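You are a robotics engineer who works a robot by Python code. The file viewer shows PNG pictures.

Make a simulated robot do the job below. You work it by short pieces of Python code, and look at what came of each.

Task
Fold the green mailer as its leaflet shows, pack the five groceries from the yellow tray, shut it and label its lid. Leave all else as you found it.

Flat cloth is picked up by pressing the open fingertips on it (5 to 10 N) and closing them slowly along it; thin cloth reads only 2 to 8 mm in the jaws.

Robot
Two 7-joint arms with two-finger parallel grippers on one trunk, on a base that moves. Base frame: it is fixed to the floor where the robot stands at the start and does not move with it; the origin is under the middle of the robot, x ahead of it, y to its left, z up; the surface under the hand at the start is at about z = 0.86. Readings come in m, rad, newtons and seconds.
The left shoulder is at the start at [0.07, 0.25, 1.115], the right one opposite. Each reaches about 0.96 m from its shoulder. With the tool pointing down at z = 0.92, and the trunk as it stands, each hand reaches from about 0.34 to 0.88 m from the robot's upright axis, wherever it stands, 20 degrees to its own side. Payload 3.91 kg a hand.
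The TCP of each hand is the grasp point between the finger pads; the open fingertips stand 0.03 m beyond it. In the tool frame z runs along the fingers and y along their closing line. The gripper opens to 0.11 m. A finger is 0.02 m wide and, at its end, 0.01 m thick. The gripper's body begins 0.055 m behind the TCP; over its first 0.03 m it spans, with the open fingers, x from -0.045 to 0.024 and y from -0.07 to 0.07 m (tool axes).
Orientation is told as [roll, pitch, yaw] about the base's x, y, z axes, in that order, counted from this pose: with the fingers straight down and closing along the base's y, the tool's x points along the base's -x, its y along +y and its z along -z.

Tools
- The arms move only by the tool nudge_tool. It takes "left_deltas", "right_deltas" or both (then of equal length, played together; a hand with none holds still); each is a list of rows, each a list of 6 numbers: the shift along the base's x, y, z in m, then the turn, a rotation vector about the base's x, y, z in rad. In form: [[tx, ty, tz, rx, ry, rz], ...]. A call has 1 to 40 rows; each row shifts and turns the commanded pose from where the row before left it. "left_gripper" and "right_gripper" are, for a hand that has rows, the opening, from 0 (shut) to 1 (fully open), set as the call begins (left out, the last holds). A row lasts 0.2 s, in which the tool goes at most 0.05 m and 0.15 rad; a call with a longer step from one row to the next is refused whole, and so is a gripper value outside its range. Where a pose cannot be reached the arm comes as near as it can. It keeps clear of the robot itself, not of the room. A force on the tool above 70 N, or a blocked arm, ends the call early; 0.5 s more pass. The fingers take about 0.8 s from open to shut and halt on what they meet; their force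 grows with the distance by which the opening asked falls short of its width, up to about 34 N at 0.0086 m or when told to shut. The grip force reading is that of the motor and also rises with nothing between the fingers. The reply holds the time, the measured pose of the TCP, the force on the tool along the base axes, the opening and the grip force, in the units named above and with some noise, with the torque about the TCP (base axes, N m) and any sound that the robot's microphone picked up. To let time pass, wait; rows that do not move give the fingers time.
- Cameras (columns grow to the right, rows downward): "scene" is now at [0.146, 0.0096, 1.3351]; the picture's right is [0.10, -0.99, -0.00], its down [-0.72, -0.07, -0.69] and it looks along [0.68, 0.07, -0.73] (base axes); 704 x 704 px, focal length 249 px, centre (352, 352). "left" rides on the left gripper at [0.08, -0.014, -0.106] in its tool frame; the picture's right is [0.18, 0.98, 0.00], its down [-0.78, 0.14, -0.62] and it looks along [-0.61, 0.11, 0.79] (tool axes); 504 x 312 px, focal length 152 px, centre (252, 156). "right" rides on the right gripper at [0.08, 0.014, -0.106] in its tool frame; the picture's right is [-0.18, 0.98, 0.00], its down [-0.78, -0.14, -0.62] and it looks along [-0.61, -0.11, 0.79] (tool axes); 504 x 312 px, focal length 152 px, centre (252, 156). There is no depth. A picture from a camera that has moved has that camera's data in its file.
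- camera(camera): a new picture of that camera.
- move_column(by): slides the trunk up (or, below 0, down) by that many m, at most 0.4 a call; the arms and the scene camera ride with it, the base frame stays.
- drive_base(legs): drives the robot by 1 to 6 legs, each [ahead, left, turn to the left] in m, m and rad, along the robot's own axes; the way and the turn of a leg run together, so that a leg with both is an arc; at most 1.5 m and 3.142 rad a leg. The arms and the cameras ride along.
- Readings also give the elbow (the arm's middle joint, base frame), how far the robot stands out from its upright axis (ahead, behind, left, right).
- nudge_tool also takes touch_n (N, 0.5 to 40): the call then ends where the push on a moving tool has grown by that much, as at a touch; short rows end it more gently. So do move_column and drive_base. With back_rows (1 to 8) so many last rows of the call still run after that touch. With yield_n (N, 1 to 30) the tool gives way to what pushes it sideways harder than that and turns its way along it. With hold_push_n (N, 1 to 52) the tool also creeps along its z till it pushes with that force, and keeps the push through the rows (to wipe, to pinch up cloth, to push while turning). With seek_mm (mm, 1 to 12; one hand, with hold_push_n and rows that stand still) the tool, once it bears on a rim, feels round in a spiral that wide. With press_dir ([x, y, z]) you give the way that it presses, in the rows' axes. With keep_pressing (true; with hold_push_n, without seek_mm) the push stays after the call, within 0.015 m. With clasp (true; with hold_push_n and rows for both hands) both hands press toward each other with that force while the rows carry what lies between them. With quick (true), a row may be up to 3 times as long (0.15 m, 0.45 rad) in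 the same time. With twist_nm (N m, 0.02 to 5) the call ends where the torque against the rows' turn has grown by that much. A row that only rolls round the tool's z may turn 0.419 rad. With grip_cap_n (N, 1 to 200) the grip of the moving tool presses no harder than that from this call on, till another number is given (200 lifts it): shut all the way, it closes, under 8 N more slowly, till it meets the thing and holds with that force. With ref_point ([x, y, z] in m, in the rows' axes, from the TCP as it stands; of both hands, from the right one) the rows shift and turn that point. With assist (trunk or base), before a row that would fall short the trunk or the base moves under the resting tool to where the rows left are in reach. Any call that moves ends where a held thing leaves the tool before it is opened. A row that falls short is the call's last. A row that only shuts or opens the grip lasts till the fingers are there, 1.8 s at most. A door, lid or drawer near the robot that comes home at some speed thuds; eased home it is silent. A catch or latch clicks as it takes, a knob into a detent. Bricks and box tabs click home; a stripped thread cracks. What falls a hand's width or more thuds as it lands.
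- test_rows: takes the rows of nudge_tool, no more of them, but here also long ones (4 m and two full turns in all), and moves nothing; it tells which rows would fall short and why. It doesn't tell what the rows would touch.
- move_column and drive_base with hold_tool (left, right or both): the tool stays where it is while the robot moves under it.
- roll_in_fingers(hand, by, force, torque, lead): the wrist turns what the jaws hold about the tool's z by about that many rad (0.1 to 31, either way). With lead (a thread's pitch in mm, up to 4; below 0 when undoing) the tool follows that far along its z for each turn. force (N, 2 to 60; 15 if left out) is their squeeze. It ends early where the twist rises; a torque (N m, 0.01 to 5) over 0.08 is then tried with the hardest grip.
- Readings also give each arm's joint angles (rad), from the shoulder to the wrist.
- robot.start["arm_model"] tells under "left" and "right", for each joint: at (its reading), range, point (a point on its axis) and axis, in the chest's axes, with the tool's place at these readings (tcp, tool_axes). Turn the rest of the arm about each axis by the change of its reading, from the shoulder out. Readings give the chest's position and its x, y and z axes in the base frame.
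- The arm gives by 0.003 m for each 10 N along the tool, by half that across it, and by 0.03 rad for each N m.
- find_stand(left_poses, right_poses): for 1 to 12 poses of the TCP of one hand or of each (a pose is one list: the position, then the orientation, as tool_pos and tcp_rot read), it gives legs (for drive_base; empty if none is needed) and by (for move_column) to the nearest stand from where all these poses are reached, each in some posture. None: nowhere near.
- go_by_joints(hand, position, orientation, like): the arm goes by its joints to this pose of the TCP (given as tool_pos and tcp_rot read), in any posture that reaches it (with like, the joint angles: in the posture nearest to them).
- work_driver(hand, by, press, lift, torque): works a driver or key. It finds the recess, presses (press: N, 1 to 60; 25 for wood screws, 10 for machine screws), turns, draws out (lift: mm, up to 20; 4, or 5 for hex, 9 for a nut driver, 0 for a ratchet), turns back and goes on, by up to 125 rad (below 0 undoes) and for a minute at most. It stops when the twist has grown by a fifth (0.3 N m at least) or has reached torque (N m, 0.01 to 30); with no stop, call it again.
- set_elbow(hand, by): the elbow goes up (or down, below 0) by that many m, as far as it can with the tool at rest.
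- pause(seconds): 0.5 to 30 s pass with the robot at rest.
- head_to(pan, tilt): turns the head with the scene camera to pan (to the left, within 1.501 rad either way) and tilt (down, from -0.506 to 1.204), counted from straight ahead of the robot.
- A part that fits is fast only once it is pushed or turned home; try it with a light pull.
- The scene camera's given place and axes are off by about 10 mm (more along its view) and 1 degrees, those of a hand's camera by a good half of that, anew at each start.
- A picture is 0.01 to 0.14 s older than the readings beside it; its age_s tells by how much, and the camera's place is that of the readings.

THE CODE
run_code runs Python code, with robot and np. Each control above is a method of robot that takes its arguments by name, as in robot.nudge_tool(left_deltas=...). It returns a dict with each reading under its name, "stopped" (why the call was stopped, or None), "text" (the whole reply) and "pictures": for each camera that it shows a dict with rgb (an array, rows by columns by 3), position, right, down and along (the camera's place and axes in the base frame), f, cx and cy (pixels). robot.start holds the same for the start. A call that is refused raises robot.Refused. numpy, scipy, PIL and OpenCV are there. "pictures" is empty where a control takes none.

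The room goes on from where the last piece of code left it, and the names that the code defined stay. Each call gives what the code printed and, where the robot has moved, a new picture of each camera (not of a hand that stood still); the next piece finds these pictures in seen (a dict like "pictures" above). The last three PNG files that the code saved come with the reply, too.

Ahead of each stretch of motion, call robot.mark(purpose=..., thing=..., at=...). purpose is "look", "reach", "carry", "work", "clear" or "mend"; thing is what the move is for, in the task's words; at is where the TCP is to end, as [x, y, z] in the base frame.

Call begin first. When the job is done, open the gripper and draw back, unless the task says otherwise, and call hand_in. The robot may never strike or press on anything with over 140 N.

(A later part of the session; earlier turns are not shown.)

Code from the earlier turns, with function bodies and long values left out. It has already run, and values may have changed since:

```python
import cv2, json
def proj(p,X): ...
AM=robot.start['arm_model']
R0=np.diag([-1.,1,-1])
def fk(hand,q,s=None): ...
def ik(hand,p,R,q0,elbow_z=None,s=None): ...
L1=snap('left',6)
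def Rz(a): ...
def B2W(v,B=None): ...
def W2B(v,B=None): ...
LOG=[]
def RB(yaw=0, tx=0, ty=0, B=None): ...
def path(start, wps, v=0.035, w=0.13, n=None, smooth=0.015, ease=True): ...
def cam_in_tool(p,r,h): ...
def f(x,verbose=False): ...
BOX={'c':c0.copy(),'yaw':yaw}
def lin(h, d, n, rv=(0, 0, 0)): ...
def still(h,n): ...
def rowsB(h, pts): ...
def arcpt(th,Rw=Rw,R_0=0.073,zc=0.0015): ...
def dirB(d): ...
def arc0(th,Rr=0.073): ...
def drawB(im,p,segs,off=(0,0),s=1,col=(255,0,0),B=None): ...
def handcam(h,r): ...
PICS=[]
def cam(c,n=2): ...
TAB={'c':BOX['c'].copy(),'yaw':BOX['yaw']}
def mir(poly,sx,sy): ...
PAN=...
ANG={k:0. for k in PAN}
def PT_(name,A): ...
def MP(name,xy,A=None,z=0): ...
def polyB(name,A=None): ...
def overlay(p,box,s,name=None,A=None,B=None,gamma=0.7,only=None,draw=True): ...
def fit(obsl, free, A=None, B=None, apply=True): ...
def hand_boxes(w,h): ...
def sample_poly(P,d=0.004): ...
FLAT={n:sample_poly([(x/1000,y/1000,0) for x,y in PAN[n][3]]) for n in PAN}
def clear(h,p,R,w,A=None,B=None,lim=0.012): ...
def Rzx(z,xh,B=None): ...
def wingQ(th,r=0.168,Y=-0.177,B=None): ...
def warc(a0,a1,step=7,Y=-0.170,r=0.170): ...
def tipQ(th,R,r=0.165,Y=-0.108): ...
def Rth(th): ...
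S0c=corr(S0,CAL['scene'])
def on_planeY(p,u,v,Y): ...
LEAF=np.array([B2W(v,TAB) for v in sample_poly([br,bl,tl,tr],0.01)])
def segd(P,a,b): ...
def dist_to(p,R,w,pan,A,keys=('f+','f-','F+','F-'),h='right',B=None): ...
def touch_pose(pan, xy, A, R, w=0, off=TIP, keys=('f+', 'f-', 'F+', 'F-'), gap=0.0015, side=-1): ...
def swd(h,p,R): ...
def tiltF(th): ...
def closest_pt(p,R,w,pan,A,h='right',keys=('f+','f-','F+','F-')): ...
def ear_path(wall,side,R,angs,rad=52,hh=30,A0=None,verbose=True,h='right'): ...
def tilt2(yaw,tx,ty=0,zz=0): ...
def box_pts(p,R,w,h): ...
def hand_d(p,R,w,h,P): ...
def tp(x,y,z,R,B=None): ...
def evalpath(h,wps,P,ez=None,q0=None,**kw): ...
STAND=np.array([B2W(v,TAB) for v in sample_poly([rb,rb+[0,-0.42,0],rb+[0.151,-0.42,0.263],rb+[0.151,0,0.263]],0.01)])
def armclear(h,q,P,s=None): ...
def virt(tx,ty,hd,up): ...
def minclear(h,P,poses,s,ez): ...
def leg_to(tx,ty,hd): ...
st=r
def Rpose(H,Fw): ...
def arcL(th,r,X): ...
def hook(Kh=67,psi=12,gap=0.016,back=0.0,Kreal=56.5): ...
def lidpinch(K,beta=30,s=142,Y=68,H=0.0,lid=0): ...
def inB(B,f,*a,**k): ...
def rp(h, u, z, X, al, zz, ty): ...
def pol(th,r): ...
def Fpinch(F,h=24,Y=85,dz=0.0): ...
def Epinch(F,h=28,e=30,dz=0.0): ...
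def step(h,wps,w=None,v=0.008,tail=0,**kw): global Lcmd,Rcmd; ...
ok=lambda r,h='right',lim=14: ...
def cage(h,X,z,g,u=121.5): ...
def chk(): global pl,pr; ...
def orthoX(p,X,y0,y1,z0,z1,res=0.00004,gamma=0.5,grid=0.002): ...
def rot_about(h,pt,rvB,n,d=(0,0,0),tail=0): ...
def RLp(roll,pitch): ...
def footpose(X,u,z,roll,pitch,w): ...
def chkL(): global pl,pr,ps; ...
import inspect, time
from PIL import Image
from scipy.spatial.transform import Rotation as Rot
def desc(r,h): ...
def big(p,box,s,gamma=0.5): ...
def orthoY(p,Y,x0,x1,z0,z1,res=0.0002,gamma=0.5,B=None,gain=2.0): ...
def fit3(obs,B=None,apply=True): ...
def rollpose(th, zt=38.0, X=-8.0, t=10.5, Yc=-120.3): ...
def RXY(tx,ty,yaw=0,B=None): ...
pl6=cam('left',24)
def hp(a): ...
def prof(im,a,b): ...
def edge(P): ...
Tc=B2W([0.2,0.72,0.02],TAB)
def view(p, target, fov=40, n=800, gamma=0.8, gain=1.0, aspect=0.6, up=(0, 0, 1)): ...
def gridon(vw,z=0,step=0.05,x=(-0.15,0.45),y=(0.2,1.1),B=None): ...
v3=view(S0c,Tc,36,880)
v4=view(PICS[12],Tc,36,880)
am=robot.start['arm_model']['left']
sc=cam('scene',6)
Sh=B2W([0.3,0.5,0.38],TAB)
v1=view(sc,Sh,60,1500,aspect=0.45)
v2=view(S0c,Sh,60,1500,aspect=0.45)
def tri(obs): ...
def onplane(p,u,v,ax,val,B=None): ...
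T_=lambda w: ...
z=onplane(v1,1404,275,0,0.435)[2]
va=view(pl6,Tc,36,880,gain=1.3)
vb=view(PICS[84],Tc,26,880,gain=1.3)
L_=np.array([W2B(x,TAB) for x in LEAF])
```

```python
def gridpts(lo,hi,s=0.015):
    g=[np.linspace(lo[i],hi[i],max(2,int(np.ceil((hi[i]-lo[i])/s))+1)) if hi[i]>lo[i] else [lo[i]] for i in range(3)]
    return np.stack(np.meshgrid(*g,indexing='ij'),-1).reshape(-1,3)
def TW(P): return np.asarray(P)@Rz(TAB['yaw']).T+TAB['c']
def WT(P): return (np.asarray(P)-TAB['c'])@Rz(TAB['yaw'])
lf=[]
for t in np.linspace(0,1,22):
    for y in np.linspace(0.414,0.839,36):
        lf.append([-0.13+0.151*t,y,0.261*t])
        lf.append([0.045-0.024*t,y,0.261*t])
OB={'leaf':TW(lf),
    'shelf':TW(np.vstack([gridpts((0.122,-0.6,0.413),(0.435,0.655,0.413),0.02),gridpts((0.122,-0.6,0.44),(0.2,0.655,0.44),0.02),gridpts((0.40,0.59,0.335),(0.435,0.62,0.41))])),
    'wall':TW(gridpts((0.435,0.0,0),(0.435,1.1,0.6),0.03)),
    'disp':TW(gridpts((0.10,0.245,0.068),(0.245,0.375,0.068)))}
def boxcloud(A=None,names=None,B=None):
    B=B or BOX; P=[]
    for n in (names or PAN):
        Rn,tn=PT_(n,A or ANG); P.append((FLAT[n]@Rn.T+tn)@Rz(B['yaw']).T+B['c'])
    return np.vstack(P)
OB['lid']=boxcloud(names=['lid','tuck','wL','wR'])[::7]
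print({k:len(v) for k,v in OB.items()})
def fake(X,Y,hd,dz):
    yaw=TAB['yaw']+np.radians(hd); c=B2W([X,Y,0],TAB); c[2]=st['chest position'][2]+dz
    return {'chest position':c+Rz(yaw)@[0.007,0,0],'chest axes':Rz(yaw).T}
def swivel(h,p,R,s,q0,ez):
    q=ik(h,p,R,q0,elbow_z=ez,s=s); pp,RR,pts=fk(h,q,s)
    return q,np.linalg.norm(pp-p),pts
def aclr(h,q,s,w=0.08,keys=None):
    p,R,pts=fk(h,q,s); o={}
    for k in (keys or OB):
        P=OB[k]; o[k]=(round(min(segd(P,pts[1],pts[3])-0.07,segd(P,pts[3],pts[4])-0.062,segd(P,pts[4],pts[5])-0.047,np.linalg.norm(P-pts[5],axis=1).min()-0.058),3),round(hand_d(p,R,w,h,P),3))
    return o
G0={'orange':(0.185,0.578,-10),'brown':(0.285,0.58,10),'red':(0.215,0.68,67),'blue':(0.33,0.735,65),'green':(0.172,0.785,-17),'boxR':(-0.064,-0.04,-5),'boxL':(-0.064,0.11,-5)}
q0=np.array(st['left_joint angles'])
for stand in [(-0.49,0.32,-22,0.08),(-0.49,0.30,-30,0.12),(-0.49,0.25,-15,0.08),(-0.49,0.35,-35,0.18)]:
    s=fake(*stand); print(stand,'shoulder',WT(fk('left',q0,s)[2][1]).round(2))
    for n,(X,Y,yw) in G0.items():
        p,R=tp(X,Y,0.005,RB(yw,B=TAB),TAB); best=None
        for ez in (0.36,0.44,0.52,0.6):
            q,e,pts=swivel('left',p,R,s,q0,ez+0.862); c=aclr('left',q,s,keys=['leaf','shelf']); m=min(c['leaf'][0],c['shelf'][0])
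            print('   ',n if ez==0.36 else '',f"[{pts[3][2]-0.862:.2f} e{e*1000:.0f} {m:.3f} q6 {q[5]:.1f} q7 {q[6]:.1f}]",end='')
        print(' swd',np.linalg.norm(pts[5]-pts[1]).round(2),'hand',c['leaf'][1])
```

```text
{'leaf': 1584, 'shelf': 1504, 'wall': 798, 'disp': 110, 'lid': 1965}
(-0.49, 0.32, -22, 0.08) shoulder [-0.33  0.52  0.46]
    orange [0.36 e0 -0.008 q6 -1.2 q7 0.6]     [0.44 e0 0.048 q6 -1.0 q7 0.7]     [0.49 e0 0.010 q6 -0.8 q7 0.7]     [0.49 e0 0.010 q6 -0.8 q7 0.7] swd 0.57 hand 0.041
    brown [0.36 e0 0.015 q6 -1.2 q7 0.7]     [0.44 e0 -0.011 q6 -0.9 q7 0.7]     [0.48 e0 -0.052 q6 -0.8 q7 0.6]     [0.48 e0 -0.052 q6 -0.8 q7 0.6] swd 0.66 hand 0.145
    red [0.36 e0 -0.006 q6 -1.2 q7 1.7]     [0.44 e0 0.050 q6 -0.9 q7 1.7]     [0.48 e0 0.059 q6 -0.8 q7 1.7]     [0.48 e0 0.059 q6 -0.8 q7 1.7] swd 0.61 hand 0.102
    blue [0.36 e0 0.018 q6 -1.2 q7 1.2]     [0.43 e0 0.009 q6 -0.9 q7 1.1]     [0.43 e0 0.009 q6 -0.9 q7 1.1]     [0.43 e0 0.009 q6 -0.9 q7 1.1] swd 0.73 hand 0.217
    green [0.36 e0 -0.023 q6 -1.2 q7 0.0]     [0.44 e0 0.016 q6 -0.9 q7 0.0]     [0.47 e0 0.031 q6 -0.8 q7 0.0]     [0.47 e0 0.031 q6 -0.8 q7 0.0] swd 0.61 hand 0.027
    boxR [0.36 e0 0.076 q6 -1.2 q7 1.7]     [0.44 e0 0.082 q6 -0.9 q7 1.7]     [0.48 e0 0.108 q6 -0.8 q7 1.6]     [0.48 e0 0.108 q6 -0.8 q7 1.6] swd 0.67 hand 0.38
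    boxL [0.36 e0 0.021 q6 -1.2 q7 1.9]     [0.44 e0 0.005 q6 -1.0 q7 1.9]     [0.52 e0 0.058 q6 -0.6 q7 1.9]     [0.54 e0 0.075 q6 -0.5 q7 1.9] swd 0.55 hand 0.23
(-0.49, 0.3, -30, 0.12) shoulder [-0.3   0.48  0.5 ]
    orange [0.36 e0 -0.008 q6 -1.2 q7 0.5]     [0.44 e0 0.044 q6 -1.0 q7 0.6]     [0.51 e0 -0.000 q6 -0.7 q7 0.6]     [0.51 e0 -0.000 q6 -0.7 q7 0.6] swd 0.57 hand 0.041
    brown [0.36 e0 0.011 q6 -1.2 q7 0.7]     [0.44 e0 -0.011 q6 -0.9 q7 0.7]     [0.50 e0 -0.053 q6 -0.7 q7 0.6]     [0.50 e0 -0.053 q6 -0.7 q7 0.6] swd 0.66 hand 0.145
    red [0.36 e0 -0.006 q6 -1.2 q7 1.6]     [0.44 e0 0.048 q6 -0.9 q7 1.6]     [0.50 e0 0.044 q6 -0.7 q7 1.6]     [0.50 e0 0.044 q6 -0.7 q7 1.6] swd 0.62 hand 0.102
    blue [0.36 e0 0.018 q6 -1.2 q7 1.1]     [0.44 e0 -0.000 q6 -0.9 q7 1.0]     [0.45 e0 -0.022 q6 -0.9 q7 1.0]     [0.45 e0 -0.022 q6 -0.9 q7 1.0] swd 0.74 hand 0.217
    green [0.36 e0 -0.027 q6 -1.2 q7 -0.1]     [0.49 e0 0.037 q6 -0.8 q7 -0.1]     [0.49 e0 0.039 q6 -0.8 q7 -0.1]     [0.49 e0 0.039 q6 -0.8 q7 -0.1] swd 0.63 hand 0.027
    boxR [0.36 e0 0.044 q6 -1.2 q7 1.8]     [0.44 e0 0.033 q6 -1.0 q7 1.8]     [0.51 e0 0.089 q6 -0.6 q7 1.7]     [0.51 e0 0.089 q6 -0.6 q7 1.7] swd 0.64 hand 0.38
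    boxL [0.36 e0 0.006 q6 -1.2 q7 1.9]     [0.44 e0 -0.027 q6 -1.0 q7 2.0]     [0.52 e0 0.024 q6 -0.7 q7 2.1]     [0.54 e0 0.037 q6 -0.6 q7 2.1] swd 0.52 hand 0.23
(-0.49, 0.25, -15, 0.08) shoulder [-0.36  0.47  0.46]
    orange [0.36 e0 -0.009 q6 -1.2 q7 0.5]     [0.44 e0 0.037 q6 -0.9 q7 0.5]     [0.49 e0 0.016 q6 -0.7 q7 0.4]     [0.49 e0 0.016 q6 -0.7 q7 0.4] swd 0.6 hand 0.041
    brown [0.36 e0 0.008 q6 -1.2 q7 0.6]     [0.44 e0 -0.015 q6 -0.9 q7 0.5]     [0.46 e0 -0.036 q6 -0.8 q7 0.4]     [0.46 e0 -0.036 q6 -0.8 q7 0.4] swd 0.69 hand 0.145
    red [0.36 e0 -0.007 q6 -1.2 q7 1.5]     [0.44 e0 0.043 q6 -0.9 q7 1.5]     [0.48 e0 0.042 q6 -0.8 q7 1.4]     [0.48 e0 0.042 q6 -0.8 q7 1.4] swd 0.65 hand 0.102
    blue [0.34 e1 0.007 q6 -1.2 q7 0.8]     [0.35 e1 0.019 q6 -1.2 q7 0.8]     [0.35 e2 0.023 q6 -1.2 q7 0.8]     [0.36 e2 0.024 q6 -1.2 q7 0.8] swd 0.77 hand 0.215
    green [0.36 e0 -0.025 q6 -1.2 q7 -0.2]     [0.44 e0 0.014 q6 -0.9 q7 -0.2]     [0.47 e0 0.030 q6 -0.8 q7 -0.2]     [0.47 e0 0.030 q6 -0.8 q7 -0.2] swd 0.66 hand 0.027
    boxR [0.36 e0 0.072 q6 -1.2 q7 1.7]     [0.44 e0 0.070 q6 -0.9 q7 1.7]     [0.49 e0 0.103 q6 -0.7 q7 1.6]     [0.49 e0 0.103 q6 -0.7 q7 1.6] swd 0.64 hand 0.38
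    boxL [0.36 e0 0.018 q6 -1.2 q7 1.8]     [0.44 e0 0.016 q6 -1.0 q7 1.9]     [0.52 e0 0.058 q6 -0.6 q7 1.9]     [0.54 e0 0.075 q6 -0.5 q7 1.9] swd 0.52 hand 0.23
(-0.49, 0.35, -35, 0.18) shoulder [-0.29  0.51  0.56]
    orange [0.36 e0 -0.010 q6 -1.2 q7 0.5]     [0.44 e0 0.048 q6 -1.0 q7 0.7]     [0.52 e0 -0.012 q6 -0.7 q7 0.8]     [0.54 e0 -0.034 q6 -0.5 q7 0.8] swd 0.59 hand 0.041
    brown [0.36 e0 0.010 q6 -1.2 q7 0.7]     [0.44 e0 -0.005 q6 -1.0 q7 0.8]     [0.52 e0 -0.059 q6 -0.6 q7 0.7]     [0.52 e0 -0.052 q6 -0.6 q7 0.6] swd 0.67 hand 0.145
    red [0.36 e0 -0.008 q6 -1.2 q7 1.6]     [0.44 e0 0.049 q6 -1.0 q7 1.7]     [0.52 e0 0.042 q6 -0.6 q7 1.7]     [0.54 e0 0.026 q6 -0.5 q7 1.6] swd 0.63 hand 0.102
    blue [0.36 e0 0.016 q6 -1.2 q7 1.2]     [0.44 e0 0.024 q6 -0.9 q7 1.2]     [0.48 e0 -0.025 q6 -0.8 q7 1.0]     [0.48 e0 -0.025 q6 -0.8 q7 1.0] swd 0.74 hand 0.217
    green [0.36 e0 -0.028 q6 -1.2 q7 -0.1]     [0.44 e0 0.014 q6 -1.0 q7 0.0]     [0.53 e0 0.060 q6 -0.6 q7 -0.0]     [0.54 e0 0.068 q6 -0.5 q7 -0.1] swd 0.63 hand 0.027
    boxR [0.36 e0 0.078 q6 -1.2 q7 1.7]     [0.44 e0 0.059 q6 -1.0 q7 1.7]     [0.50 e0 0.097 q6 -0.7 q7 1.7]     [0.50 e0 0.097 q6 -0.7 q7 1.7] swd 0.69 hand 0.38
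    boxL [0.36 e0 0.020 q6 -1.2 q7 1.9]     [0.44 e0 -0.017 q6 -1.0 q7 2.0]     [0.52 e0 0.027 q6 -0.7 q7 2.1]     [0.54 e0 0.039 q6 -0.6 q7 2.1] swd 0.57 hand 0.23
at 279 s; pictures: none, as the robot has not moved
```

```python
from scipy.spatial.transform import Slerp
def jac(h,q,s):
    m=AM[h]; R=np.eye(3); t=np.zeros(3); P=[];A=[]
    for i in range(7):
        p=np.array(m['point'][i]); a=np.array(m['axis'][i]); a=a/np.linalg.norm(a)
        P.append(R@p+t); A.append(R@a)
        K=np.array([[0,-a[2],a[1]],[a[2],0,-a[0]],[-a[1],a[0],0]]); d=q[i]-m['at'][i]
        Ri=np.eye(3)+np.sin(d)*K+(1-np.cos(d))*K@K
        t=t+R@(p-Ri@p); R=R@Ri
    tcp=R@np.array(m['tcp'])+t; Rt=R@np.array(m['tool_axes']).T
    C=np.array(s['chest axes']).T; c=np.array(s['chest position'])
    P=np.array(P)@C.T+c; A=np.array(A)@C.T; tcp=C@tcp+c
    return tcp,C@Rt,P,np.vstack([np.cross(A,tcp-P).T,A.T])
def track(h,q,p,R,s,it=6,W=None):
    q=np.array(q,float); W=np.ones(7) if W is None else W
    for _ in range(it):
        pp,RR,P,J=jac(h,q,s); e=np.r_[p-pp,Rot.from_matrix(R@RR.T).as_rotvec()]
        if np.abs(e).max()<1e-4: break
        Jw=J*W; q=q+W*(Jw.T@np.linalg.solve(Jw@Jw.T+1e-5*np.eye(6),e))
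    return q
def swv(P):
    a=P[5]-P[1]; a/=np.linalg.norm(a); u=np.array([0,0,1.])-a*a[2]; u/=np.linalg.norm(u); l=np.cross(u,a); e=P[3]-P[1]
    return np.degrees(np.arctan2(e@l,e@u))
for h in('left','right'):
    print(h)
    for i in range(1,len(LOG)):
        a,b=LOG[i-1],LOG[i]
        qa,qb=np.array(a[h+'_joint angles']),np.array(b[h+'_joint angles'])
        if np.abs(qa-qb).max()<0.45: continue
        pa,Ra,Pa,_=jac(h,qa,b); pb,Rb,Pb,_=jac(h,qb,b)
        sl=Slerp([0,1],Rot.from_matrix([Ra,Rb])); q=qa
        for t in np.linspace(0,1,16)[1:]: q=track(h,q,pa+(pb-pa)*t,sl(t).as_matrix(),b)
        P=jac(h,q,b)[2]
        print(i,b['t'],f"swivel {swv(Pa):.0f} -> {swv(Pb):.0f} minnorm {swv(P):.0f} | dp {np.linalg.norm(pb-pa):.2f} | elbow z {Pb[3][2]:.3f} pred {P[3][2]:.3f} read {b[h+'_elbow'][2]:.3f} chest dz {b['chest position'][2]-a['chest position'][2]:.3f}",qb.round(1))
```

```text
left
13 29.8 swivel 64 -> 51 minnorm 52 | dp 0.16 | elbow z 1.311 pred 1.307 read 1.313 chest dz -0.000 [ 2.1  0.2 -2.2  2.2  1.8 -0.9  1.9]
20 44.2 swivel 50 -> 44 minnorm 35 | dp 0.11 | elbow z 1.309 pred 1.343 read 1.309 chest dz 0.000 [ 2.1  0.1 -2.3  2.2  1.1 -1.2  2.4]
28 66.4 swivel 45 -> 69 minnorm 40 | dp 0.21 | elbow z 1.214 pred 1.346 read 1.216 chest dz -0.002 [ 2.   0.9 -2.2  2.1  1.7 -1.2 -0.2]
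33 82.5 swivel 69 -> 63 minnorm 63 | dp 0.21 | elbow z 1.271 pred 1.270 read 1.271 chest dz 0.084 [ 1.8  0.4 -2.1  1.8  1.7 -1.1  1.5]
44 143.1 swivel 63 -> 79 minnorm 77 | dp 0.21 | elbow z 1.223 pred 1.231 read 1.222 chest dz 0.003 [ 1.8  1.2 -2.1  2.5  1.5 -0.6  1.5]
51 162.1 swivel 81 -> 90 minnorm 90 | dp 0.25 | elbow z 1.137 pred 1.138 read 1.137 chest dz 0.056 [ 1.3  0.4 -1.6  1.1  2.2 -0.8  0.3]
54 172.2 swivel 84 -> 74 minnorm 74 | dp 0.23 | elbow z 1.205 pred 1.205 read 1.204 chest dz 0.003 [ 1.4  0.9 -2.   1.8  1.9 -0.4  0.7]
57 178.8 swivel 73 -> 68 minnorm 69 | dp 0.19 | elbow z 1.293 pred 1.287 read 1.291 chest dz -0.004 [ 1.7  0.5 -2.1  1.9  1.7 -0.3  1.5]
58 180.8 swivel 68 -> 77 minnorm 77 | dp 0.12 | elbow z 1.294 pred 1.292 read 1.293 chest dz 0.002 [ 1.7  0.7 -1.9  1.8  2.2 -0.7  1.4]
59 183.7 swivel 77 -> 93 minnorm 76 | dp 0.20 | elbow z 1.222 pred 1.260 read 1.220 chest dz 0.001 [ 1.5  0.3 -1.5  0.8  2.5 -1.1  2.3]
63 193.9 swivel 102 -> 100 minnorm 100 | dp 0.14 | elbow z 1.208 pred 1.206 read 1.208 chest dz -0.002 [ 1.4  0.5 -1.4  1.1  2.4 -1.2  2.1]
72 212.2 swivel 100 -> 83 minnorm 82 | dp 0.25 | elbow z 1.213 pred 1.216 read 1.215 chest dz 0.002 [ 1.5  0.6 -1.8  2.   1.  -1.3  1.6]
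94 245.9 swivel 84 -> 84 minnorm 84 | dp 0.17 | elbow z 1.204 pred 1.207 read 1.202 chest dz 0.000 [ 1.3  1.2 -1.6  2.   1.5 -0.9  1.2]
100 256.1 swivel 80 -> 75 minnorm 75 | dp 0.01 | elbow z 1.228 pred 1.225 read 1.227 chest dz -0.002 [ 1.5  0.5 -2.   1.9  0.8 -1.2  1.6]
106 266.7 swivel 75 -> 79 minnorm 79 | dp 0.01 | elbow z 1.220 pred 1.216 read 1.222 chest dz -0.004 [ 1.5  0.5 -1.9  1.6  1.5 -1.3  1.1]
right
17 39.2 swivel -99 -> -117 minnorm -117 | dp 0.29 | elbow z 0.978 pred 0.978 read 0.977 chest dz -0.000 [ 1.1  0.5 -1.   1.  -1.1  1.1 -1.2]
22 47.6 swivel -118 -> -113 minnorm -113 | dp 0.14 | elbow z 1.022 pred 1.019 read 1.024 chest dz 0.001 [ 1.2  0.7 -1.1  1.4 -1.2  1.  -0.8]
24 52.1 swivel -113 -> -118 minnorm -117 | dp 0.13 | elbow z 0.984 pred 0.984 read 0.984 chest dz -0.000 [ 1.2  0.4 -1.   0.9 -1.1  1.2 -1.3]
25 55.8 swivel -118 -> -114 minnorm -114 | dp 0.25 | elbow z 0.992 pred 0.993 read 0.991 chest dz 0.001 [ 1.1  0.8 -0.9  1.7 -1.   1.2 -1. ]
28 66.4 swivel -120 -> -51 minnorm -120 | dp 0.00 | elbow z 1.213 pred 1.007 read 1.214 chest dz -0.002 [ 1.9  0.4 -2.3  1.1  0.2  1.1 -1.8]
30 71.1 swivel -51 -> -70 minnorm -57 | dp 0.23 | elbow z 1.179 pred 1.240 read 1.179 chest dz -0.000 [ 1.9  1.  -2.2  1.9 -0.2  0.8 -1.7]
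31 74.0 swivel -70 -> -67 minnorm -68 | dp 0.18 | elbow z 1.193 pred 1.192 read 1.193 chest dz -0.002 [ 1.8  0.6 -2.1  1.3 -0.1  1.1 -1.6]
33 82.5 swivel -68 -> -60 minnorm -37 | dp 0.38 | elbow z 1.205 pred 1.287 read 1.203 chest dz 0.084 [ 1.6  0.2 -2.4  2.4 -2.7  1.5 -0.8]
35 87.1 swivel -60 -> -61 minnorm -57 | dp 0.13 | elbow z 1.311 pred 1.329 read 1.309 chest dz -0.000 [ 1.9  0.4 -2.2  2.3 -2.2  1.2 -1.2]
38 123.4 swivel -61 -> -82 minnorm -72 | dp 0.10 | elbow z 1.138 pred 1.183 read 1.137 chest dz 0.001 [ 1.2  1.2 -1.7  2.  -0.8  0.8 -3. ]
40 131.0 swivel -87 -> -120 minnorm -90 | dp 0.19 | elbow z 1.008 pred 1.100 read 1.007 chest dz -0.002 [ 1.   0.6 -0.9  1.1 -1.2  1.4 -3. ]
42 137.8 swivel -119 -> -109 minnorm -108 | dp 0.15 | elbow z 1.109 pred 1.116 read 1.108 chest dz 0.000 [ 1.3  0.8 -1.1  1.7 -1.7  1.8 -2.4]
44 143.1 swivel -109 -> -102 minnorm -115 | dp 0.24 | elbow z 1.079 pred 1.011 read 1.076 chest dz 0.003 [ 1.2  0.5 -1.5  2.  -1.9  1.7 -0.3]
63 193.9 swivel -98 -> -93 minnorm -92 | dp 0.22 | elbow z 1.132 pred 1.136 read 1.132 chest dz -0.002 [ 1.   1.  -1.3  1.4 -1.2  1.  -2.7]
80 223.2 swivel -90 -> -89 minnorm -89 | dp 0.02 | elbow z 1.163 pred 1.164 read 1.161 chest dz 0.000 [ 1.3  0.7 -1.7  1.9 -2.4  1.2 -1.7]
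104 263.4 swivel -89 -> -91 minnorm -91 | dp 0.02 | elbow z 1.167 pred 1.166 read 1.166 chest dz 0.000 [ 1.3  0.6 -1.6  1.7 -1.8  1.4 -2. ]
111 276.0 swivel -96 -> -89 minnorm -90 | dp 0.02 | elbow z 1.157 pred 1.156 read 1.159 chest dz 0.000 [ 1.3  0.6 -1.7  1.9 -2.4  1.4 -1.7]
at 279 s; pictures: none, as the robot has not moved
```

```python
print('rear leg foot',onplane(va,405,492,2,0.002).round(3),'edge up',onplane(va,352,300,1,0.5).round(3))
def arm_spheres(P):
    C=[];r=[]
    for a,b,n,r0,r1 in [(1,3,8,0.07,0.07),(3,4,3,0.068,0.058),(4,5,10,0.05,0.045)]:
        t=np.linspace(0,1,n); C.append(P[a]+np.outer(t,P[b]-P[a])); r.append(r0+(r1-r0)*t)
    C.append(P[5:6]); r.append([0.056])
    return np.vstack(C),np.concatenate(r)
v=view(sc,B2W([-0.2,0.35,0.25],TAB),70,1500,aspect=0.7); im=v['rgb'].copy()
C,rr=arm_spheres(jac('left',st['left_joint angles'],st)[2])
for c,r_ in list(zip(C,rr))[5:]:
    u=proj(v,c); d=(c-v['position'])@v['along']; cv2.circle(im,(int(u[0]),int(u[1])),int(v['f']*r_/d),(255,255,0),1)
for a,b in [((-0.13,0.414,0),(0.021,0.414,0.261)),((0.021,0.414,0.261),(0.021,0.839,0.261)),((-0.13,0.414,0),(-0.13,0.839,0)),((-0.174,-0.3,0),(-0.174,0.885,0))]:
    u=proj(v,B2W(a,TAB)); w=proj(v,B2W(b,TAB)); cv2.line(im,(int(u[0]),int(u[1])),(int(w[0]),int(w[1])),(255,0,255),1)
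Image.fromarray(im).save('t.png')
w1=view(pl6,B2W([0.0,0.45,0.06],TAB),70,800,aspect=0.9); w2=view(L1,B2W([0.0,0.45,0.06],TAB),70,800,aspect=0.9)
Image.fromarray(np.hstack([gridon(w1),gridon(w2)])).save('t2.png')
```

```text
rear leg foot [0.048 0.496 0.002] edge up [0.032 0.5   0.063]
at 279 s; pictures: t.png, t2.png
```

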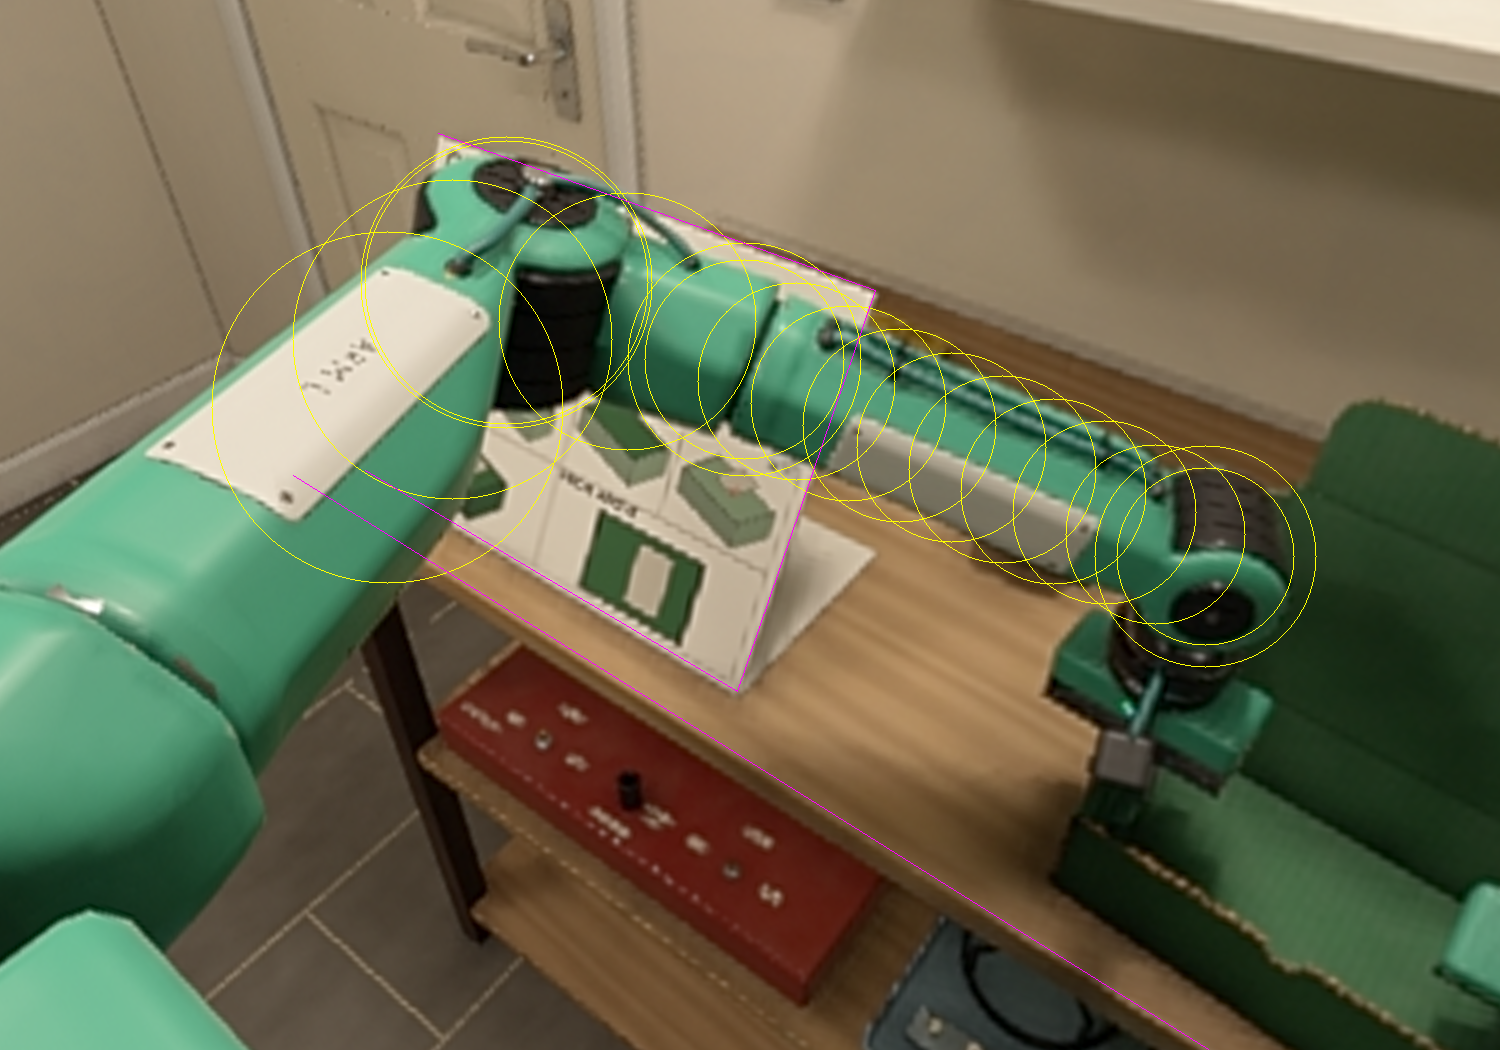

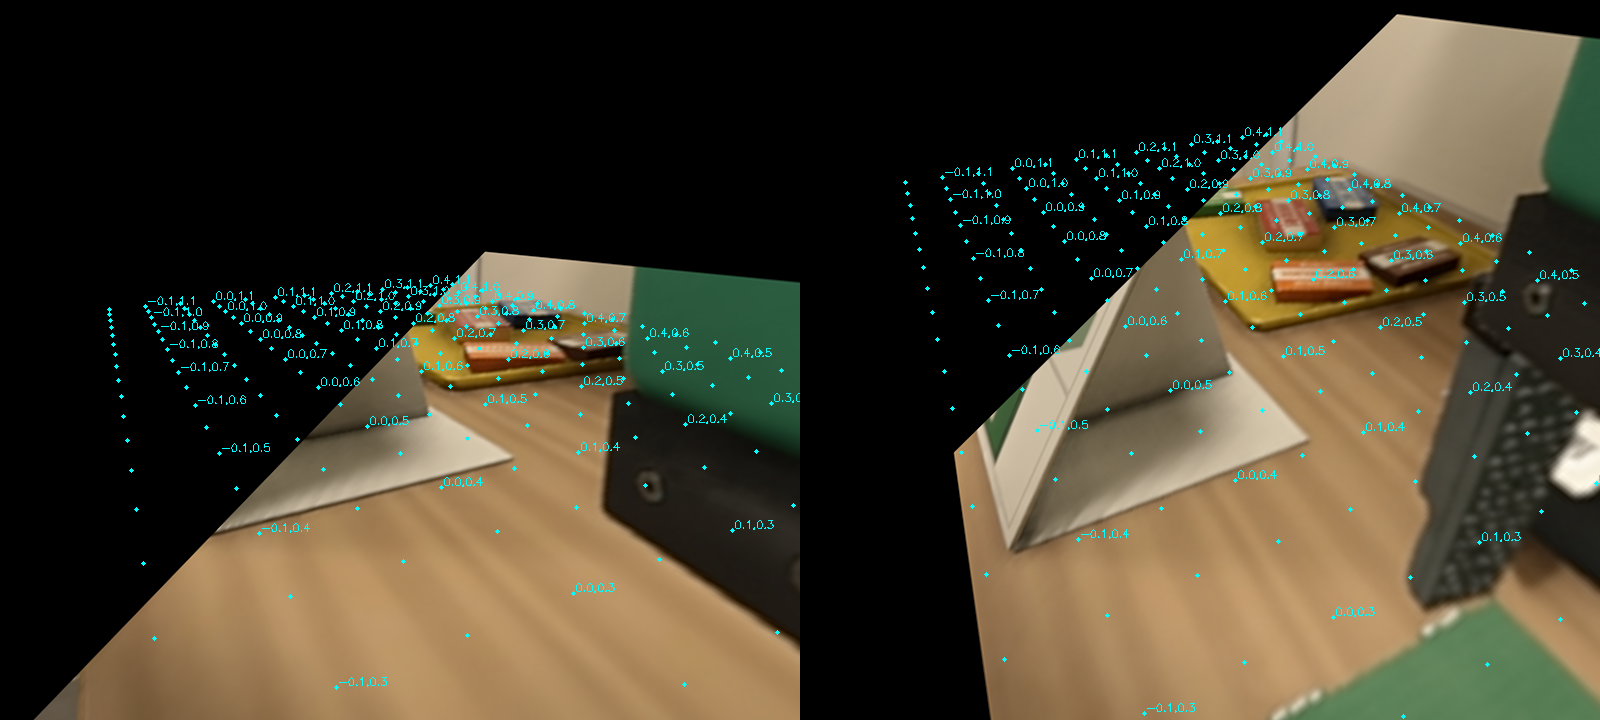

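```python
def sd_box(P,lo,hi):
    d=np.maximum(np.array(lo)-P,P-np.array(hi)); return np.linalg.norm(np.maximum(d,0),axis=1)+np.minimum(d.max(1),0)
def sd_prism(P,poly,y0,y1):
    Q=P[:,[0,2]]; dm=np.full(len(P),9.); ins=np.ones(len(P),bool)
    for i in range(len(poly)):
        a=np.array(poly[i]); b=np.array(poly[(i+1)%len(poly)]); e=b-a; t=np.clip((Q-a)@e/(e@e),0,1)
        dm=np.minimum(dm,np.linalg.norm(Q-a-np.outer(t,e),axis=1)); ins&=((Q-a)@np.array([-e[1],e[0]]))>0
    d2=np.where(ins,-dm,dm); dy=np.maximum(y0-P[:,1],P[:,1]-y1); d=np.c_[d2,dy]
    return np.linalg.norm(np.maximum(d,0),axis=1)+np.minimum(d.max(1),0)
def sdfs(W,B=None):
    B=B or BOX; P=WT(W); Q=(W-B['c'])@Rz(B['yaw'])
    return {'leaf':np.minimum(sd_prism(P,[(-0.133,0),(-0.126,0),(0.025,0.259),(0.019,0.263)],0.414,0.84),sd_prism(P,[(-0.13,0),(0.05,0),(-0.005,0.215)],0.49,0.77)),
      'shelf':np.minimum(sd_box(P,(0.122,-0.7,0.413),(0.44,0.655,0.44)),sd_box(P,(0.2,0.59,0.403),(0.44,0.62,0.42))),
      'wall':0.432-P[:,0],
      'disp':sd_box(P,(0.10,0.245,0),(0.245,0.375,0.068)),
      'lid':np.minimum(sd_box(Q,(0.076,-0.121,0),(0.085,0.112,0.298)),sd_box(Q,(0.076,0.11,0.078),(0.085,0.178,0.222)))}
def hand_pts(h,w,item=None):
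    out=[]
    for k,(lo,hi) in hand_boxes(w,h).items():
        if k=='wrist': lo,hi=(-.04,-.04,-.16),(.04,.04,-.112)
        g=[np.linspace(lo[i],hi[i],max(2,int((hi[i]-lo[i])/0.03)+1)) for i in range(3)]
        out.append(np.stack(np.meshgrid(*g),-1).reshape(-1,3))
    if item is not None: out.append(gridpts((-item[0]/2,-item[1]/2,0.033-item[2]),(item[0]/2,item[1]/2,0.033),0.03))
    return np.vstack(out)
def arm_spheres(P):
    C=[];r=[]
    for a,b,n,r0,r1 in [(1,3,10,0.068,0.066),(3,4,4,0.066,0.05),(4,5,14,0.046,0.041)]:
        t=np.linspace(0,1,n); C.append(P[a]+np.outer(t,P[b]-P[a])); r.append(r0+(r1-r0)*t)
    C.append(P[5:6]); r.append([0.054])
    return np.vstack(C),np.concatenate(r)
RG=np.array(AM['left']['range'])
def simulate(h,q,poses,s,HP,B=None):
    W=[];RR=[];qs=[];err=[];PP=[]
    for p,R in poses:
        q=track(h,q,p,R,s,it=4); pp,R2,P,_=jac(h,q,s); C,r=arm_spheres(P)
        W.append(np.vstack([C,HP@R.T+p])); qs.append(q); err.append(np.linalg.norm(pp-p)); PP.append(P)
    n=len(poses); rad=np.r_[r,np.zeros(len(HP))]; D={k:v.reshape(n,-1)-rad for k,v in sdfs(np.vstack(W),B).items()}
    na=len(r); out={}
    for k,v in D.items(): out['arm:'+k]=v[:,:na].min(1); out['hand:'+k]=v[:,na:].min(1)
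    qs=np.array(qs); rg=np.array(AM[h]['range'])
    return dict(c=out,q=qs,err=np.array(err),lim=np.minimum(qs-rg[:,0],rg[:,1]-qs),P=np.array(PP))
def report(o):
    print(' '.join(f"{k} {v.min()*1000:.0f}@{v.argmin()}" for k,v in o['c'].items() if v.min()<0.06),'| lim',o['lim'].min().round(2),'j',o['lim'].min(0).argmin()+1,'err',(o['err'].max()*1000).round(1),'swivel',round(swv(o['P'][0])),round(swv(o['P'][-1])),'elbow z',(o['P'][:,3,2].min()-.862).round(2),(o['P'][:,3,2].max()-.862).round(2),'n',len(o['q']))
def HP_(X,Y,z,yaw=0,pitch=0,roll=0,B=None):
    B=B or TAB
    R=Rz(B['yaw']+np.radians(yaw))@Rot.from_euler('x',roll,degrees=True).as_matrix()@Rot.from_euler('y',pitch,degrees=True).as_matrix()@R0
    return tp(X,Y,z,R,B)
def with_swivel(h,p,R,s,sw,q0):
    q=ik(h,p,R,np.array(q0),s=s)
    for _ in range(60):
        _,_,P,J=jac(h,q,s); e=sw-swv(P)
        if abs(e)<0.3: break
        nv=np.linalg.svd(J)[2][-1]; g=(swv(jac(h,q+1e-3*nv,s)[2])-swv(P))/1e-3
        q=track(h,q+nv*np.clip(e/g,-0.15,0.15),p,R,s)
    return q
t0=time.time()
ITEMS={'orange':(0.185,0.578,-10,(0.1,0.036,0.016)),'brown':(0.29,0.58,10,(0.085,0.055,0.02)),'red':(0.215,0.68,67,(0.11,0.065,0.027)),'blue':(0.33,0.735,65,(0.085,0.055,0.022)),'green':(0.172,0.785,-17,(0.09,0.022,0.022))}
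def trip(n,pitch=0,w1=(0.02,0.31,0.105),w2=(0.165,0.40,0.09),y1=None):
    X,Y,yw,dim=ITEMS[n]
    return [HP_(-0.064,0.035,0.10,-5,0),HP_(*w1,yw*0.3,0),HP_(*w2,yw*0.7,pitch*0.3),HP_(X,Y-0.02,0.055,yw,pitch),HP_(X,Y,0.006,yw,pitch)]
for stand in [(-0.50,0.32,-22,0.08),(-0.50,0.38,-22,0.12),(-0.50,0.38,-10,0.05)]:
    s=fake(*stand)
    for sw in (30,45,60):
        print(stand,sw)
        q=with_swivel('left',*HP_(-0.064,0.035,0.10,-5),s,sw,q0)
        for n in ITEMS:
            wp=trip(n); o=simulate('left',q,path(wp[0],wp[1:],v=0.045,smooth=0.04),s,hand_pts('left',0.075,ITEMS[n][3])); print('  ',n,end=' '); report(o)
print(time.time()-t0)
```

```text
(-0.5, 0.32, -22, 0.08) 30
   orange arm:leaf 52@7 hand:leaf 17@9 arm:shelf -43@10 hand:disp 18@10 arm:lid 4@2 hand:lid -4@2 | lim -0.32 j 3 err 0.0 swivel 29 32 elbow z 0.53 0.66 n 16
   brown arm:leaf 52@7 hand:leaf 13@7 arm:shelf -58@13 hand:disp 17@10 arm:lid 4@2 hand:lid -4@3 | lim -0.3 j 3 err 0.0 swivel 29 34 elbow z 0.48 0.67 n 17
   red arm:leaf 52@8 hand:leaf 19@8 arm:shelf -50@14 hand:disp 14@11 arm:lid 5@2 hand:lid -4@2 | lim -0.51 j 3 err 0.0 swivel 29 25 elbow z 0.53 0.67 n 19
   blue arm:leaf 52@8 hand:leaf 19@8 arm:shelf -55@14 arm:wall 48@19 hand:wall 12@19 hand:disp 19@11 arm:lid 4@2 hand:lid -4@2 | lim -0.39 j 3 err 0.1 swivel 29 26 elbow z 0.43 0.67 n 21
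   green arm:leaf 50@20 hand:leaf 15@9 arm:shelf -43@11 hand:disp 22@10 arm:lid 4@2 hand:lid -4@2 | lim -0.47 j 3 err 0.0 swivel 29 38 elbow z 0.5 0.66 n 21
(-0.5, 0.32, -22, 0.08) 45
   orange arm:leaf 52@7 hand:leaf 17@9 arm:shelf -39@11 hand:disp 18@10 arm:lid 4@2 hand:lid -4@2 | lim -0.16 j 3 err 0.0 swivel 44 40 elbow z 0.51 0.62 n 16
   brown arm:leaf 52@7 hand:leaf 13@7 arm:shelf -55@13 hand:disp 17@10 arm:lid 4@2 hand:lid -4@3 | lim -0.11 j 3 err 0.0 swivel 44 41 elbow z 0.47 0.62 n 17
   red arm:leaf 52@8 hand:leaf 19@8 arm:shelf -44@13 hand:disp 14@11 arm:lid 5@2 hand:lid -4@2 | lim -0.3 j 3 err 0.0 swivel 44 36 elbow z 0.51 0.63 n 19
   blue arm:leaf 52@8 hand:leaf 19@8 arm:shelf -56@13 arm:wall 48@19 hand:wall 12@19 hand:disp 19@11 arm:lid 4@2 hand:lid -4@2 | lim -0.18 j 3 err 0.0 swivel 44 35 elbow z 0.42 0.63 n 21
   green arm:leaf 44@20 hand:leaf 15@9 arm:shelf -37@10 hand:disp 22@10 arm:lid 4@2 hand:lid -4@2 | lim -0.31 j 3 err 0.0 swivel 44 43 elbow z 0.49 0.62 n 21
(-0.5, 0.32, -22, 0.08) 60
   orange arm:leaf 52@7 hand:leaf 17@9 arm:shelf -29@10 hand:disp 18@10 arm:lid 4@2 hand:lid -4@2 | lim 0.07 j 3 err 0.0 swivel 59 51 elbow z 0.48 0.56 n 16
   brown arm:leaf 52@7 hand:leaf 13@7 arm:shelf -43@13 hand:disp 17@10 arm:lid 4@2 hand:lid -4@3 | lim 0.14 j 3 err 0.0 swivel 59 50 elbow z 0.45 0.56 n 17
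   red arm:leaf 52@8 hand:leaf 19@8 arm:shelf -32@11 hand:disp 14@11 arm:lid 5@2 hand:lid -4@2 | lim 0.03 j 3 err 0.0 swivel 59 48 elbow z 0.48 0.56 n 19
   blue arm:leaf 52@8 hand:leaf 19@8 arm:shelf -42@13 arm:wall 48@19 hand:wall 12@19 hand:disp 19@11 arm:lid 4@2 hand:lid -4@2 | lim 0.11 j 3 err 0.0 swivel 59 45 elbow z 0.41 0.56 n 21
   green arm:leaf 34@20 hand:leaf 15@9 arm:shelf -29@10 hand:disp 22@10 arm:lid 4@2 hand:lid -4@2 | lim -0.02 j 3 err 0.0 swivel 59 50 elbow z 0.47 0.56 n 21
(-0.5, 0.38, -22, 0.12) 30
   orange arm:leaf 52@7 hand:leaf 17@9 arm:shelf -51@12 hand:disp 18@10 arm:lid 4@2 hand:lid -4@2 | lim -0.28 j 3 err 0.0 swivel 29 28 elbow z 0.55 0.67 n 16
   brown arm:leaf 52@7 hand:leaf 13@7 arm:shelf -57@15 hand:disp 17@10 arm:lid 4@2 hand:lid -4@3 | lim -0.27 j 3 err 0.0 swivel 29 33 elbow z 0.49 0.67 n 17
   red arm:leaf 52@8 hand:leaf 19@8 arm:shelf -58@14 hand:disp 14@11 arm:lid 5@2 hand:lid -4@2 | lim -0.47 j 3 err 0.0 swivel 29 20 elbow z 0.55 0.67 n 19
   blue arm:leaf 52@8 hand:leaf 19@8 arm:shelf -57@15 arm:wall 48@19 hand:wall 12@19 hand:disp 19@11 arm:lid 4@2 hand:lid -4@2 | lim -0.36 j 3 err 0.1 swivel 29 24 elbow z 0.45 0.67 n 21
   green arm:leaf 53@7 hand:leaf 15@9 arm:shelf -50@11 hand:disp 22@10 arm:lid 4@2 hand:lid -4@2 | lim -0.39 j 3 err 0.0 swivel 29 32 elbow z 0.53 0.67 n 21
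(-0.5, 0.38, -22, 0.12) 45
   orange arm:leaf 52@7 hand:leaf 17@9 arm:shelf -49@11 hand:disp 18@10 arm:lid 4@2 hand:lid -4@2 | lim -0.12 j 3 err 0.0 swivel 44 37 elbow z 0.53 0.63 n 16
   brown arm:leaf 52@7 hand:leaf 13@7 arm:shelf -55@13 hand:disp 17@10 arm:lid 4@2 hand:lid -4@3 | lim -0.1 j 3 err 0.0 swivel 44 40 elbow z 0.48 0.64 n 17
   red arm:leaf 52@8 hand:leaf 19@8 arm:shelf -53@13 hand:disp 14@11 arm:lid 5@2 hand:lid -4@2 | lim -0.28 j 3 err 0.0 swivel 44 31 elbow z 0.53 0.64 n 19
   blue arm:leaf 52@8 hand:leaf 19@8 arm:shelf -57@14 arm:wall 48@19 hand:wall 12@19 hand:disp 19@11 arm:lid 4@2 hand:lid -4@2 | lim -0.16 j 3 err 0.0 swivel 44 34 elbow z 0.44 0.64 n 21
   green arm:leaf 53@7 hand:leaf 15@9 arm:shelf -46@11 hand:disp 22@10 arm:lid 4@2 hand:lid -4@2 | lim -0.24 j 3 err 0.0 swivel 44 38 elbow z 0.52 0.63 n 21
(-0.5, 0.38, -22, 0.12) 60
   orange arm:leaf 52@7 hand:leaf 17@9 arm:shelf -42@11 hand:disp 18@10 arm:lid 4@2 hand:lid -4@2 | lim 0.08 j 3 err 0.0 swivel 59 47 elbow z 0.5 0.58 n 16
   brown arm:leaf 52@7 hand:leaf 13@7 arm:shelf -54@12 hand:disp 17@10 arm:lid 4@2 hand:lid -4@3 | lim 0.15 j 3 err 0.0 swivel 59 49 elbow z 0.46 0.58 n 17
   red arm:leaf 52@8 hand:leaf 19@8 arm:shelf -45@12 hand:disp 14@11 arm:lid 5@2 hand:lid -4@2 | lim 0.02 j 3 err 0.0 swivel 59 44 elbow z 0.5 0.58 n 19
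   blue arm:leaf 52@8 hand:leaf 19@8 arm:shelf -57@13 arm:wall 48@19 hand:wall 12@19 hand:disp 19@11 arm:lid 4@2 hand:lid -4@2 | lim 0.11 j 3 err 0.0 swivel 59 45 elbow z 0.43 0.58 n 21
   green arm:leaf 52@20 hand:leaf 15@9 arm:shelf -42@10 hand:disp 22@10 arm:lid 4@2 hand:lid -4@2 | lim -0.0 j 3 err 0.0 swivel 59 45 elbow z 0.5 0.57 n 21
(-0.5, 0.38, -10, 0.05) 30
   orange arm:leaf 52@7 hand:leaf 17@9 arm:shelf -27@11 hand:disp 18@10 arm:lid 4@2 hand:lid -4@2 | lim -0.15 j 3 err 0.0 swivel 29 33 elbow z 0.51 0.62 n 16
   brown arm:leaf 52@7 hand:leaf 13@7 arm:shelf -43@12 hand:disp 17@10 arm:lid 4@2 hand:lid -4@3 | lim -0.14 j 2 err 0.0 swivel 29 34 elbow z 0.45 0.63 n 17
   red arm:leaf 52@8 hand:leaf 19@8 arm:shelf -37@14 hand:disp 14@11 arm:lid 5@2 hand:lid -4@2 | lim -0.38 j 3 err 0.0 swivel 29 20 elbow z 0.52 0.63 n 19
   blue arm:leaf 52@8 hand:leaf 19@8 arm:shelf -54@15 arm:wall 48@19 hand:wall 12@19 hand:disp 19@11 arm:lid 4@2 hand:lid -4@2 | lim -0.26 j 3 err 0.1 swivel 29 24 elbow z 0.39 0.63 n 21
   green arm:leaf 49@20 hand:leaf 15@9 arm:shelf -28@11 hand:disp 22@10 arm:lid 4@2 hand:lid -4@2 | lim -0.22 j 3 err 0.0 swivel 29 36 elbow z 0.5 0.62 n 21
(-0.5, 0.38, -10, 0.05) 45
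   orange arm:leaf 52@7 hand:leaf 17@9 arm:shelf -23@10 hand:disp 18@10 arm:lid 4@2 hand:lid -4@2 | lim -0.04 j 2 err 0.0 swivel 44 43 elbow z 0.48 0.59 n 16
   brown arm:leaf 52@7 hand:leaf 13@7 arm:shelf -40@12 hand:disp 17@10 arm:lid 4@2 hand:lid -4@3 | lim -0.04 j 2 err 0.0 swivel 44 45 elbow z 0.43 0.59 n 17
   red arm:leaf 52@8 hand:leaf 19@8 arm:shelf -32@13 hand:disp 14@11 arm:lid 5@2 hand:lid -4@2 | lim -0.16 j 3 err 0.0 swivel 44 34 elbow z 0.49 0.6 n 19
   blue arm:leaf 49@20 hand:leaf 19@8 arm:shelf -45@13 arm:wall 48@19 hand:wall 12@19 hand:disp 19@11 arm:lid 4@2 hand:lid -4@2 | lim -0.05 j 2 err 0.0 swivel 44 37 elbow z 0.39 0.6 n 21
   green arm:leaf 39@20 hand:leaf 15@9 arm:shelf -23@11 hand:disp 22@10 arm:lid 4@2 hand:lid -4@2 | lim -0.04 j 2 err 0.0 swivel 44 45 elbow z 0.48 0.59 n 21
(-0.5, 0.38, -10, 0.05) 60
   orange arm:leaf 52@7 hand:leaf 17@9 arm:shelf -14@10 hand:disp 18@10 arm:lid 4@2 hand:lid -4@2 | lim 0.04 j 2 err 0.0 swivel 59 55 elbow z 0.45 0.53 n 16
   brown arm:leaf 52@7 hand:leaf 13@7 arm:shelf -25@12 hand:disp 17@10 arm:lid 4@2 hand:lid -4@3 | lim 0.04 j 2 err 0.0 swivel 59 56 elbow z 0.41 0.53 n 17
   red arm:leaf 52@8 hand:leaf 19@8 arm:shelf -21@11 hand:disp 14@11 arm:lid 5@2 hand:lid -4@2 | lim 0.03 j 2 err 0.0 swivel 59 49 elbow z 0.46 0.54 n 19
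   blue arm:leaf 36@20 hand:leaf 19@8 arm:shelf -31@13 arm:wall 48@19 hand:wall 12@19 hand:disp 19@11 arm:lid 4@2 hand:lid -4@2 | lim 0.03 j 2 err 0.1 swivel 59 51 elbow z 0.37 0.54 n 21
   green arm:leaf 27@20 hand:leaf 15@9 arm:shelf -13@11 hand:disp 22@10 arm:lid 4@2 hand:lid -4@2 | lim 0.03 j 2 err 0.0 swivel 59 55 elbow z 0.45 0.53 n 21
8.620816707611084
at 279 s; pictures: none, as the robot has not moved
```

```python
from scipy.interpolate import BSpline
def bsp(C,n):
    C=np.array(C,float); k=3; m=len(C); t=np.r_[[0]*k,np.linspace(0,1,m-k+1),[1]*k]
    return BSpline(t,C,k)(np.linspace(0,1,n))
# vector: X,Y,z (m), yaw,pitch,roll (deg/400)
SC=400.
def v2pose(v): return HP_(v[0],v[1],v[2],v[3]*SC,v[4]*SC,v[5]*SC)
def tripvecs(x,G,Pl,n=22):
    # x: 3 free control points (18) + grasp pitch (1); G: grasp X,Y,z,yaw ; Pl: place X,Y,z,yaw
    gp=x[18]; g=np.array([G[0],G[1],G[2],G[3]/SC,gp,0]); g1=g+[0,0,0.03,0,0,0]; g2=g+[0,0,0.055,0,0,0]
    p=np.array([Pl[0],Pl[1],Pl[2],Pl[3]/SC,gp,0]); p1=p.copy(); p1[2]=0.075; p2=p.copy(); p2[2]=0.11
    return np.vstack([p,(p+p1)/2,bsp([p1,p2,*x[:18].reshape(3,6),g2,g1],n),g])
TGT={'leaf':0.04,'shelf':0.035,'wall':0.03,'disp':0.022,'lid':0.025}
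def tripcost(x,G,Pl,dim,s,qref,w=0.075,full=False):
    V=tripvecs(x,G,Pl); ps=[v2pose(v) for v in V]; HPt=hand_pts('left',w,dim)
    q=track('left',qref,*ps[2],s,it=8); q=track('left',q,*ps[0],s,it=8)
    o=simulate('left',q,ps,s,HPt); r=[]
    for k,v in o['c'].items(): r.append(np.maximum(TGT[k.split(':')[1]]-v,0)*100)
    r.append(np.maximum(0.2-o['lim'],0).ravel()*10); r.append(o['err']*300)
    r.append(np.maximum(np.linalg.norm(o['P'][:,5]-o['P'][:,1],axis=1)-0.745,0)*100)
    low=[]
    for i in range(4,len(ps)-3):
        W=HPt@ps[i][1].T+ps[i][0]; Q=(W-BOX['c'])@Rz(BOX['yaw'])
        low.append(min(sd_box(Q,(-0.082,0.112,0),(0.082,0.126,0.077)).min()-0.018,sd_box(Q,(-0.082,-0.125,0),(-0.076,0.126,0.075)).min()-0.012,sd_box(WT(W),(0.08,0.53,-0.1),(0.4,0.88,0.03)).min()-(0.015 if i<len(ps)-5 else 0),WT(W)[:,2].min()-0.03))
    r.append(np.minimum(low,0)*100)
    d=np.diff(V[2:-1],axis=0); r.append((d*[1,1,1,1.5,2,2]).ravel()*8); r.append([x[18]*6])
    if full: return o,V
    return np.concatenate(r)
def x_init(G,Pl):
    y=lambda f:(Pl[3]+(G[3]-Pl[3])*f)/SC
    return np.array([-0.09,0.30,0.11,y(.2),-10/SC,0, 0.15,0.29,0.11,y(.5),-15/SC,0, 0.19,0.47,0.075,y(.9),-10/SC,0, 0.])
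JOB={'orange':((0.185,0.578,0.006,-10),(-0.07,0.0,0.03,-5),(0.1,0.036,0.016)),'brown':((0.29,0.58,0.006,10),(-0.07,0.035,0.005,-5),(0.085,0.055,0.02)),
     'red':((0.215,0.68,0.006,67),(-0.07,-0.035,0.005,-5),(0.11,0.065,0.027)),'blue':((0.33,0.735,0.006,65),(-0.07,0.10,0.005,-5),(0.085,0.055,0.022)),'green':((0.172,0.785,0.006,-17),(-0.07,0.07,0.03,-5),(0.09,0.022,0.022))}
def mk(b):
    s=fake(b[0],b[1],b[2]*SC,b[3]); q=with_swivel('left',*HP_(-0.064,0.035,0.10,-5),s,b[4]*SC,q0); return s,q
def optimise(b,X,JOB,iters=10,freeb=(1,2,3,4),tmax=100):
    names=list(JOB); t0=time.time(); lam=30.
    def allres(b,X):
        s,q=mk(b); return [tripcost(X[n],*JOB[n],s,q) for n in names]
    Rr=allres(b,X); c=sum(r@r for r in Rr)
    for it in range(iters):
        m=len(Rr[0]); J=np.zeros((m*len(names),len(freeb)+19*len(names))); r0=np.concatenate(Rr)
        for j,k in enumerate(freeb):
            bb=b.copy(); bb[k]+=0.004; J[:,j]=(np.concatenate(allres(bb,X))-r0)/0.004
        s,q=mk(b)
        for i,n in enumerate(names):
            for k in range(19):
                xx=X[n].copy(); xx[k]+=0.002; J[i*m:(i+1)*m,len(freeb)+19*i+k]=(tripcost(xx,*JOB[n],s,q)-Rr[i])/0.002
        for _ in range(7):
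            d=-np.linalg.solve(J.T@J+lam*np.eye(J.shape[1]),J.T@r0); bb=b.copy(); bb[list(freeb)]+=d[:len(freeb)]
            XX={n:X[n]+d[len(freeb)+19*i:len(freeb)+19*(i+1)] for i,n in enumerate(names)}
            R2=allres(bb,XX); c2=sum(r@r for r in R2)
            if c2<c: b,X,Rr,c=bb,XX,R2,c2; lam=max(lam/3,5); break
            lam*=4
        if time.time()-t0>tmax: break
    print('cost',round(c,1),'its',it+1,'stand',b[:2].round(3),'hd',round(b[2]*SC,1),'dz',b[3].round(3),'sw',round(b[4]*SC))
    s,q=mk(b)
    for n in names:
        o,V=tripcost(X[n],*JOB[n],s,q,full=True); print(n,'pitch',round(X[n][18]*SC),end=' '); report(o)
    return b,X
b0=np.array([-0.50,0.33,-18/SC,0.04,70/SC]); X0={n:x_init(*JOB[n][:2]) for n in JOB}
t0=time.time(); b1,X1=optimise(b0,X0,JOB,iters=14,tmax=70); print(time.time()-t0)
```

```text
cost 44.0 its 4 stand [-0.5    0.273] hd -13.6 dz 0.057 sw 78
orange pitch -3 arm:leaf 33@24 hand:leaf 29@14 arm:shelf 31@15 hand:disp 17@13 arm:lid 19@0 hand:lid 23@10 | lim 0.27 j 2 err 0.1 swivel 77 61 elbow z 0.39 0.49 n 25
brown pitch -6 arm:leaf 36@24 hand:leaf 26@16 arm:shelf 28@22 hand:disp 18@15 arm:lid 30@0 hand:lid 20@11 | lim 0.32 j 2 err 0.0 swivel 75 70 elbow z 0.39 0.47 n 25
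red pitch -5 arm:leaf 33@24 hand:leaf 33@10 arm:shelf 28@6 hand:disp 21@12 arm:lid 23@0 hand:lid 20@0 | lim 0.17 j 2 err 0.1 swivel 77 62 elbow z 0.37 0.45 n 25
blue pitch -17 arm:leaf 37@24 hand:leaf 36@9 arm:shelf 31@13 hand:wall 28@23 hand:disp 20@14 hand:lid 21@10 | lim 0.33 j 4 err 0.0 swivel 68 58 elbow z 0.38 0.47 n 25
green pitch 1 arm:leaf 26@24 hand:leaf 33@11 arm:shelf 31@5 hand:disp 19@14 arm:lid 21@0 hand:lid 20@10 | lim 0.07 j 3 err 0.0 swivel 77 50 elbow z 0.39 0.49 n 25
83.19887042045593
at 279 s; pictures: none, as the robot has not moved
```

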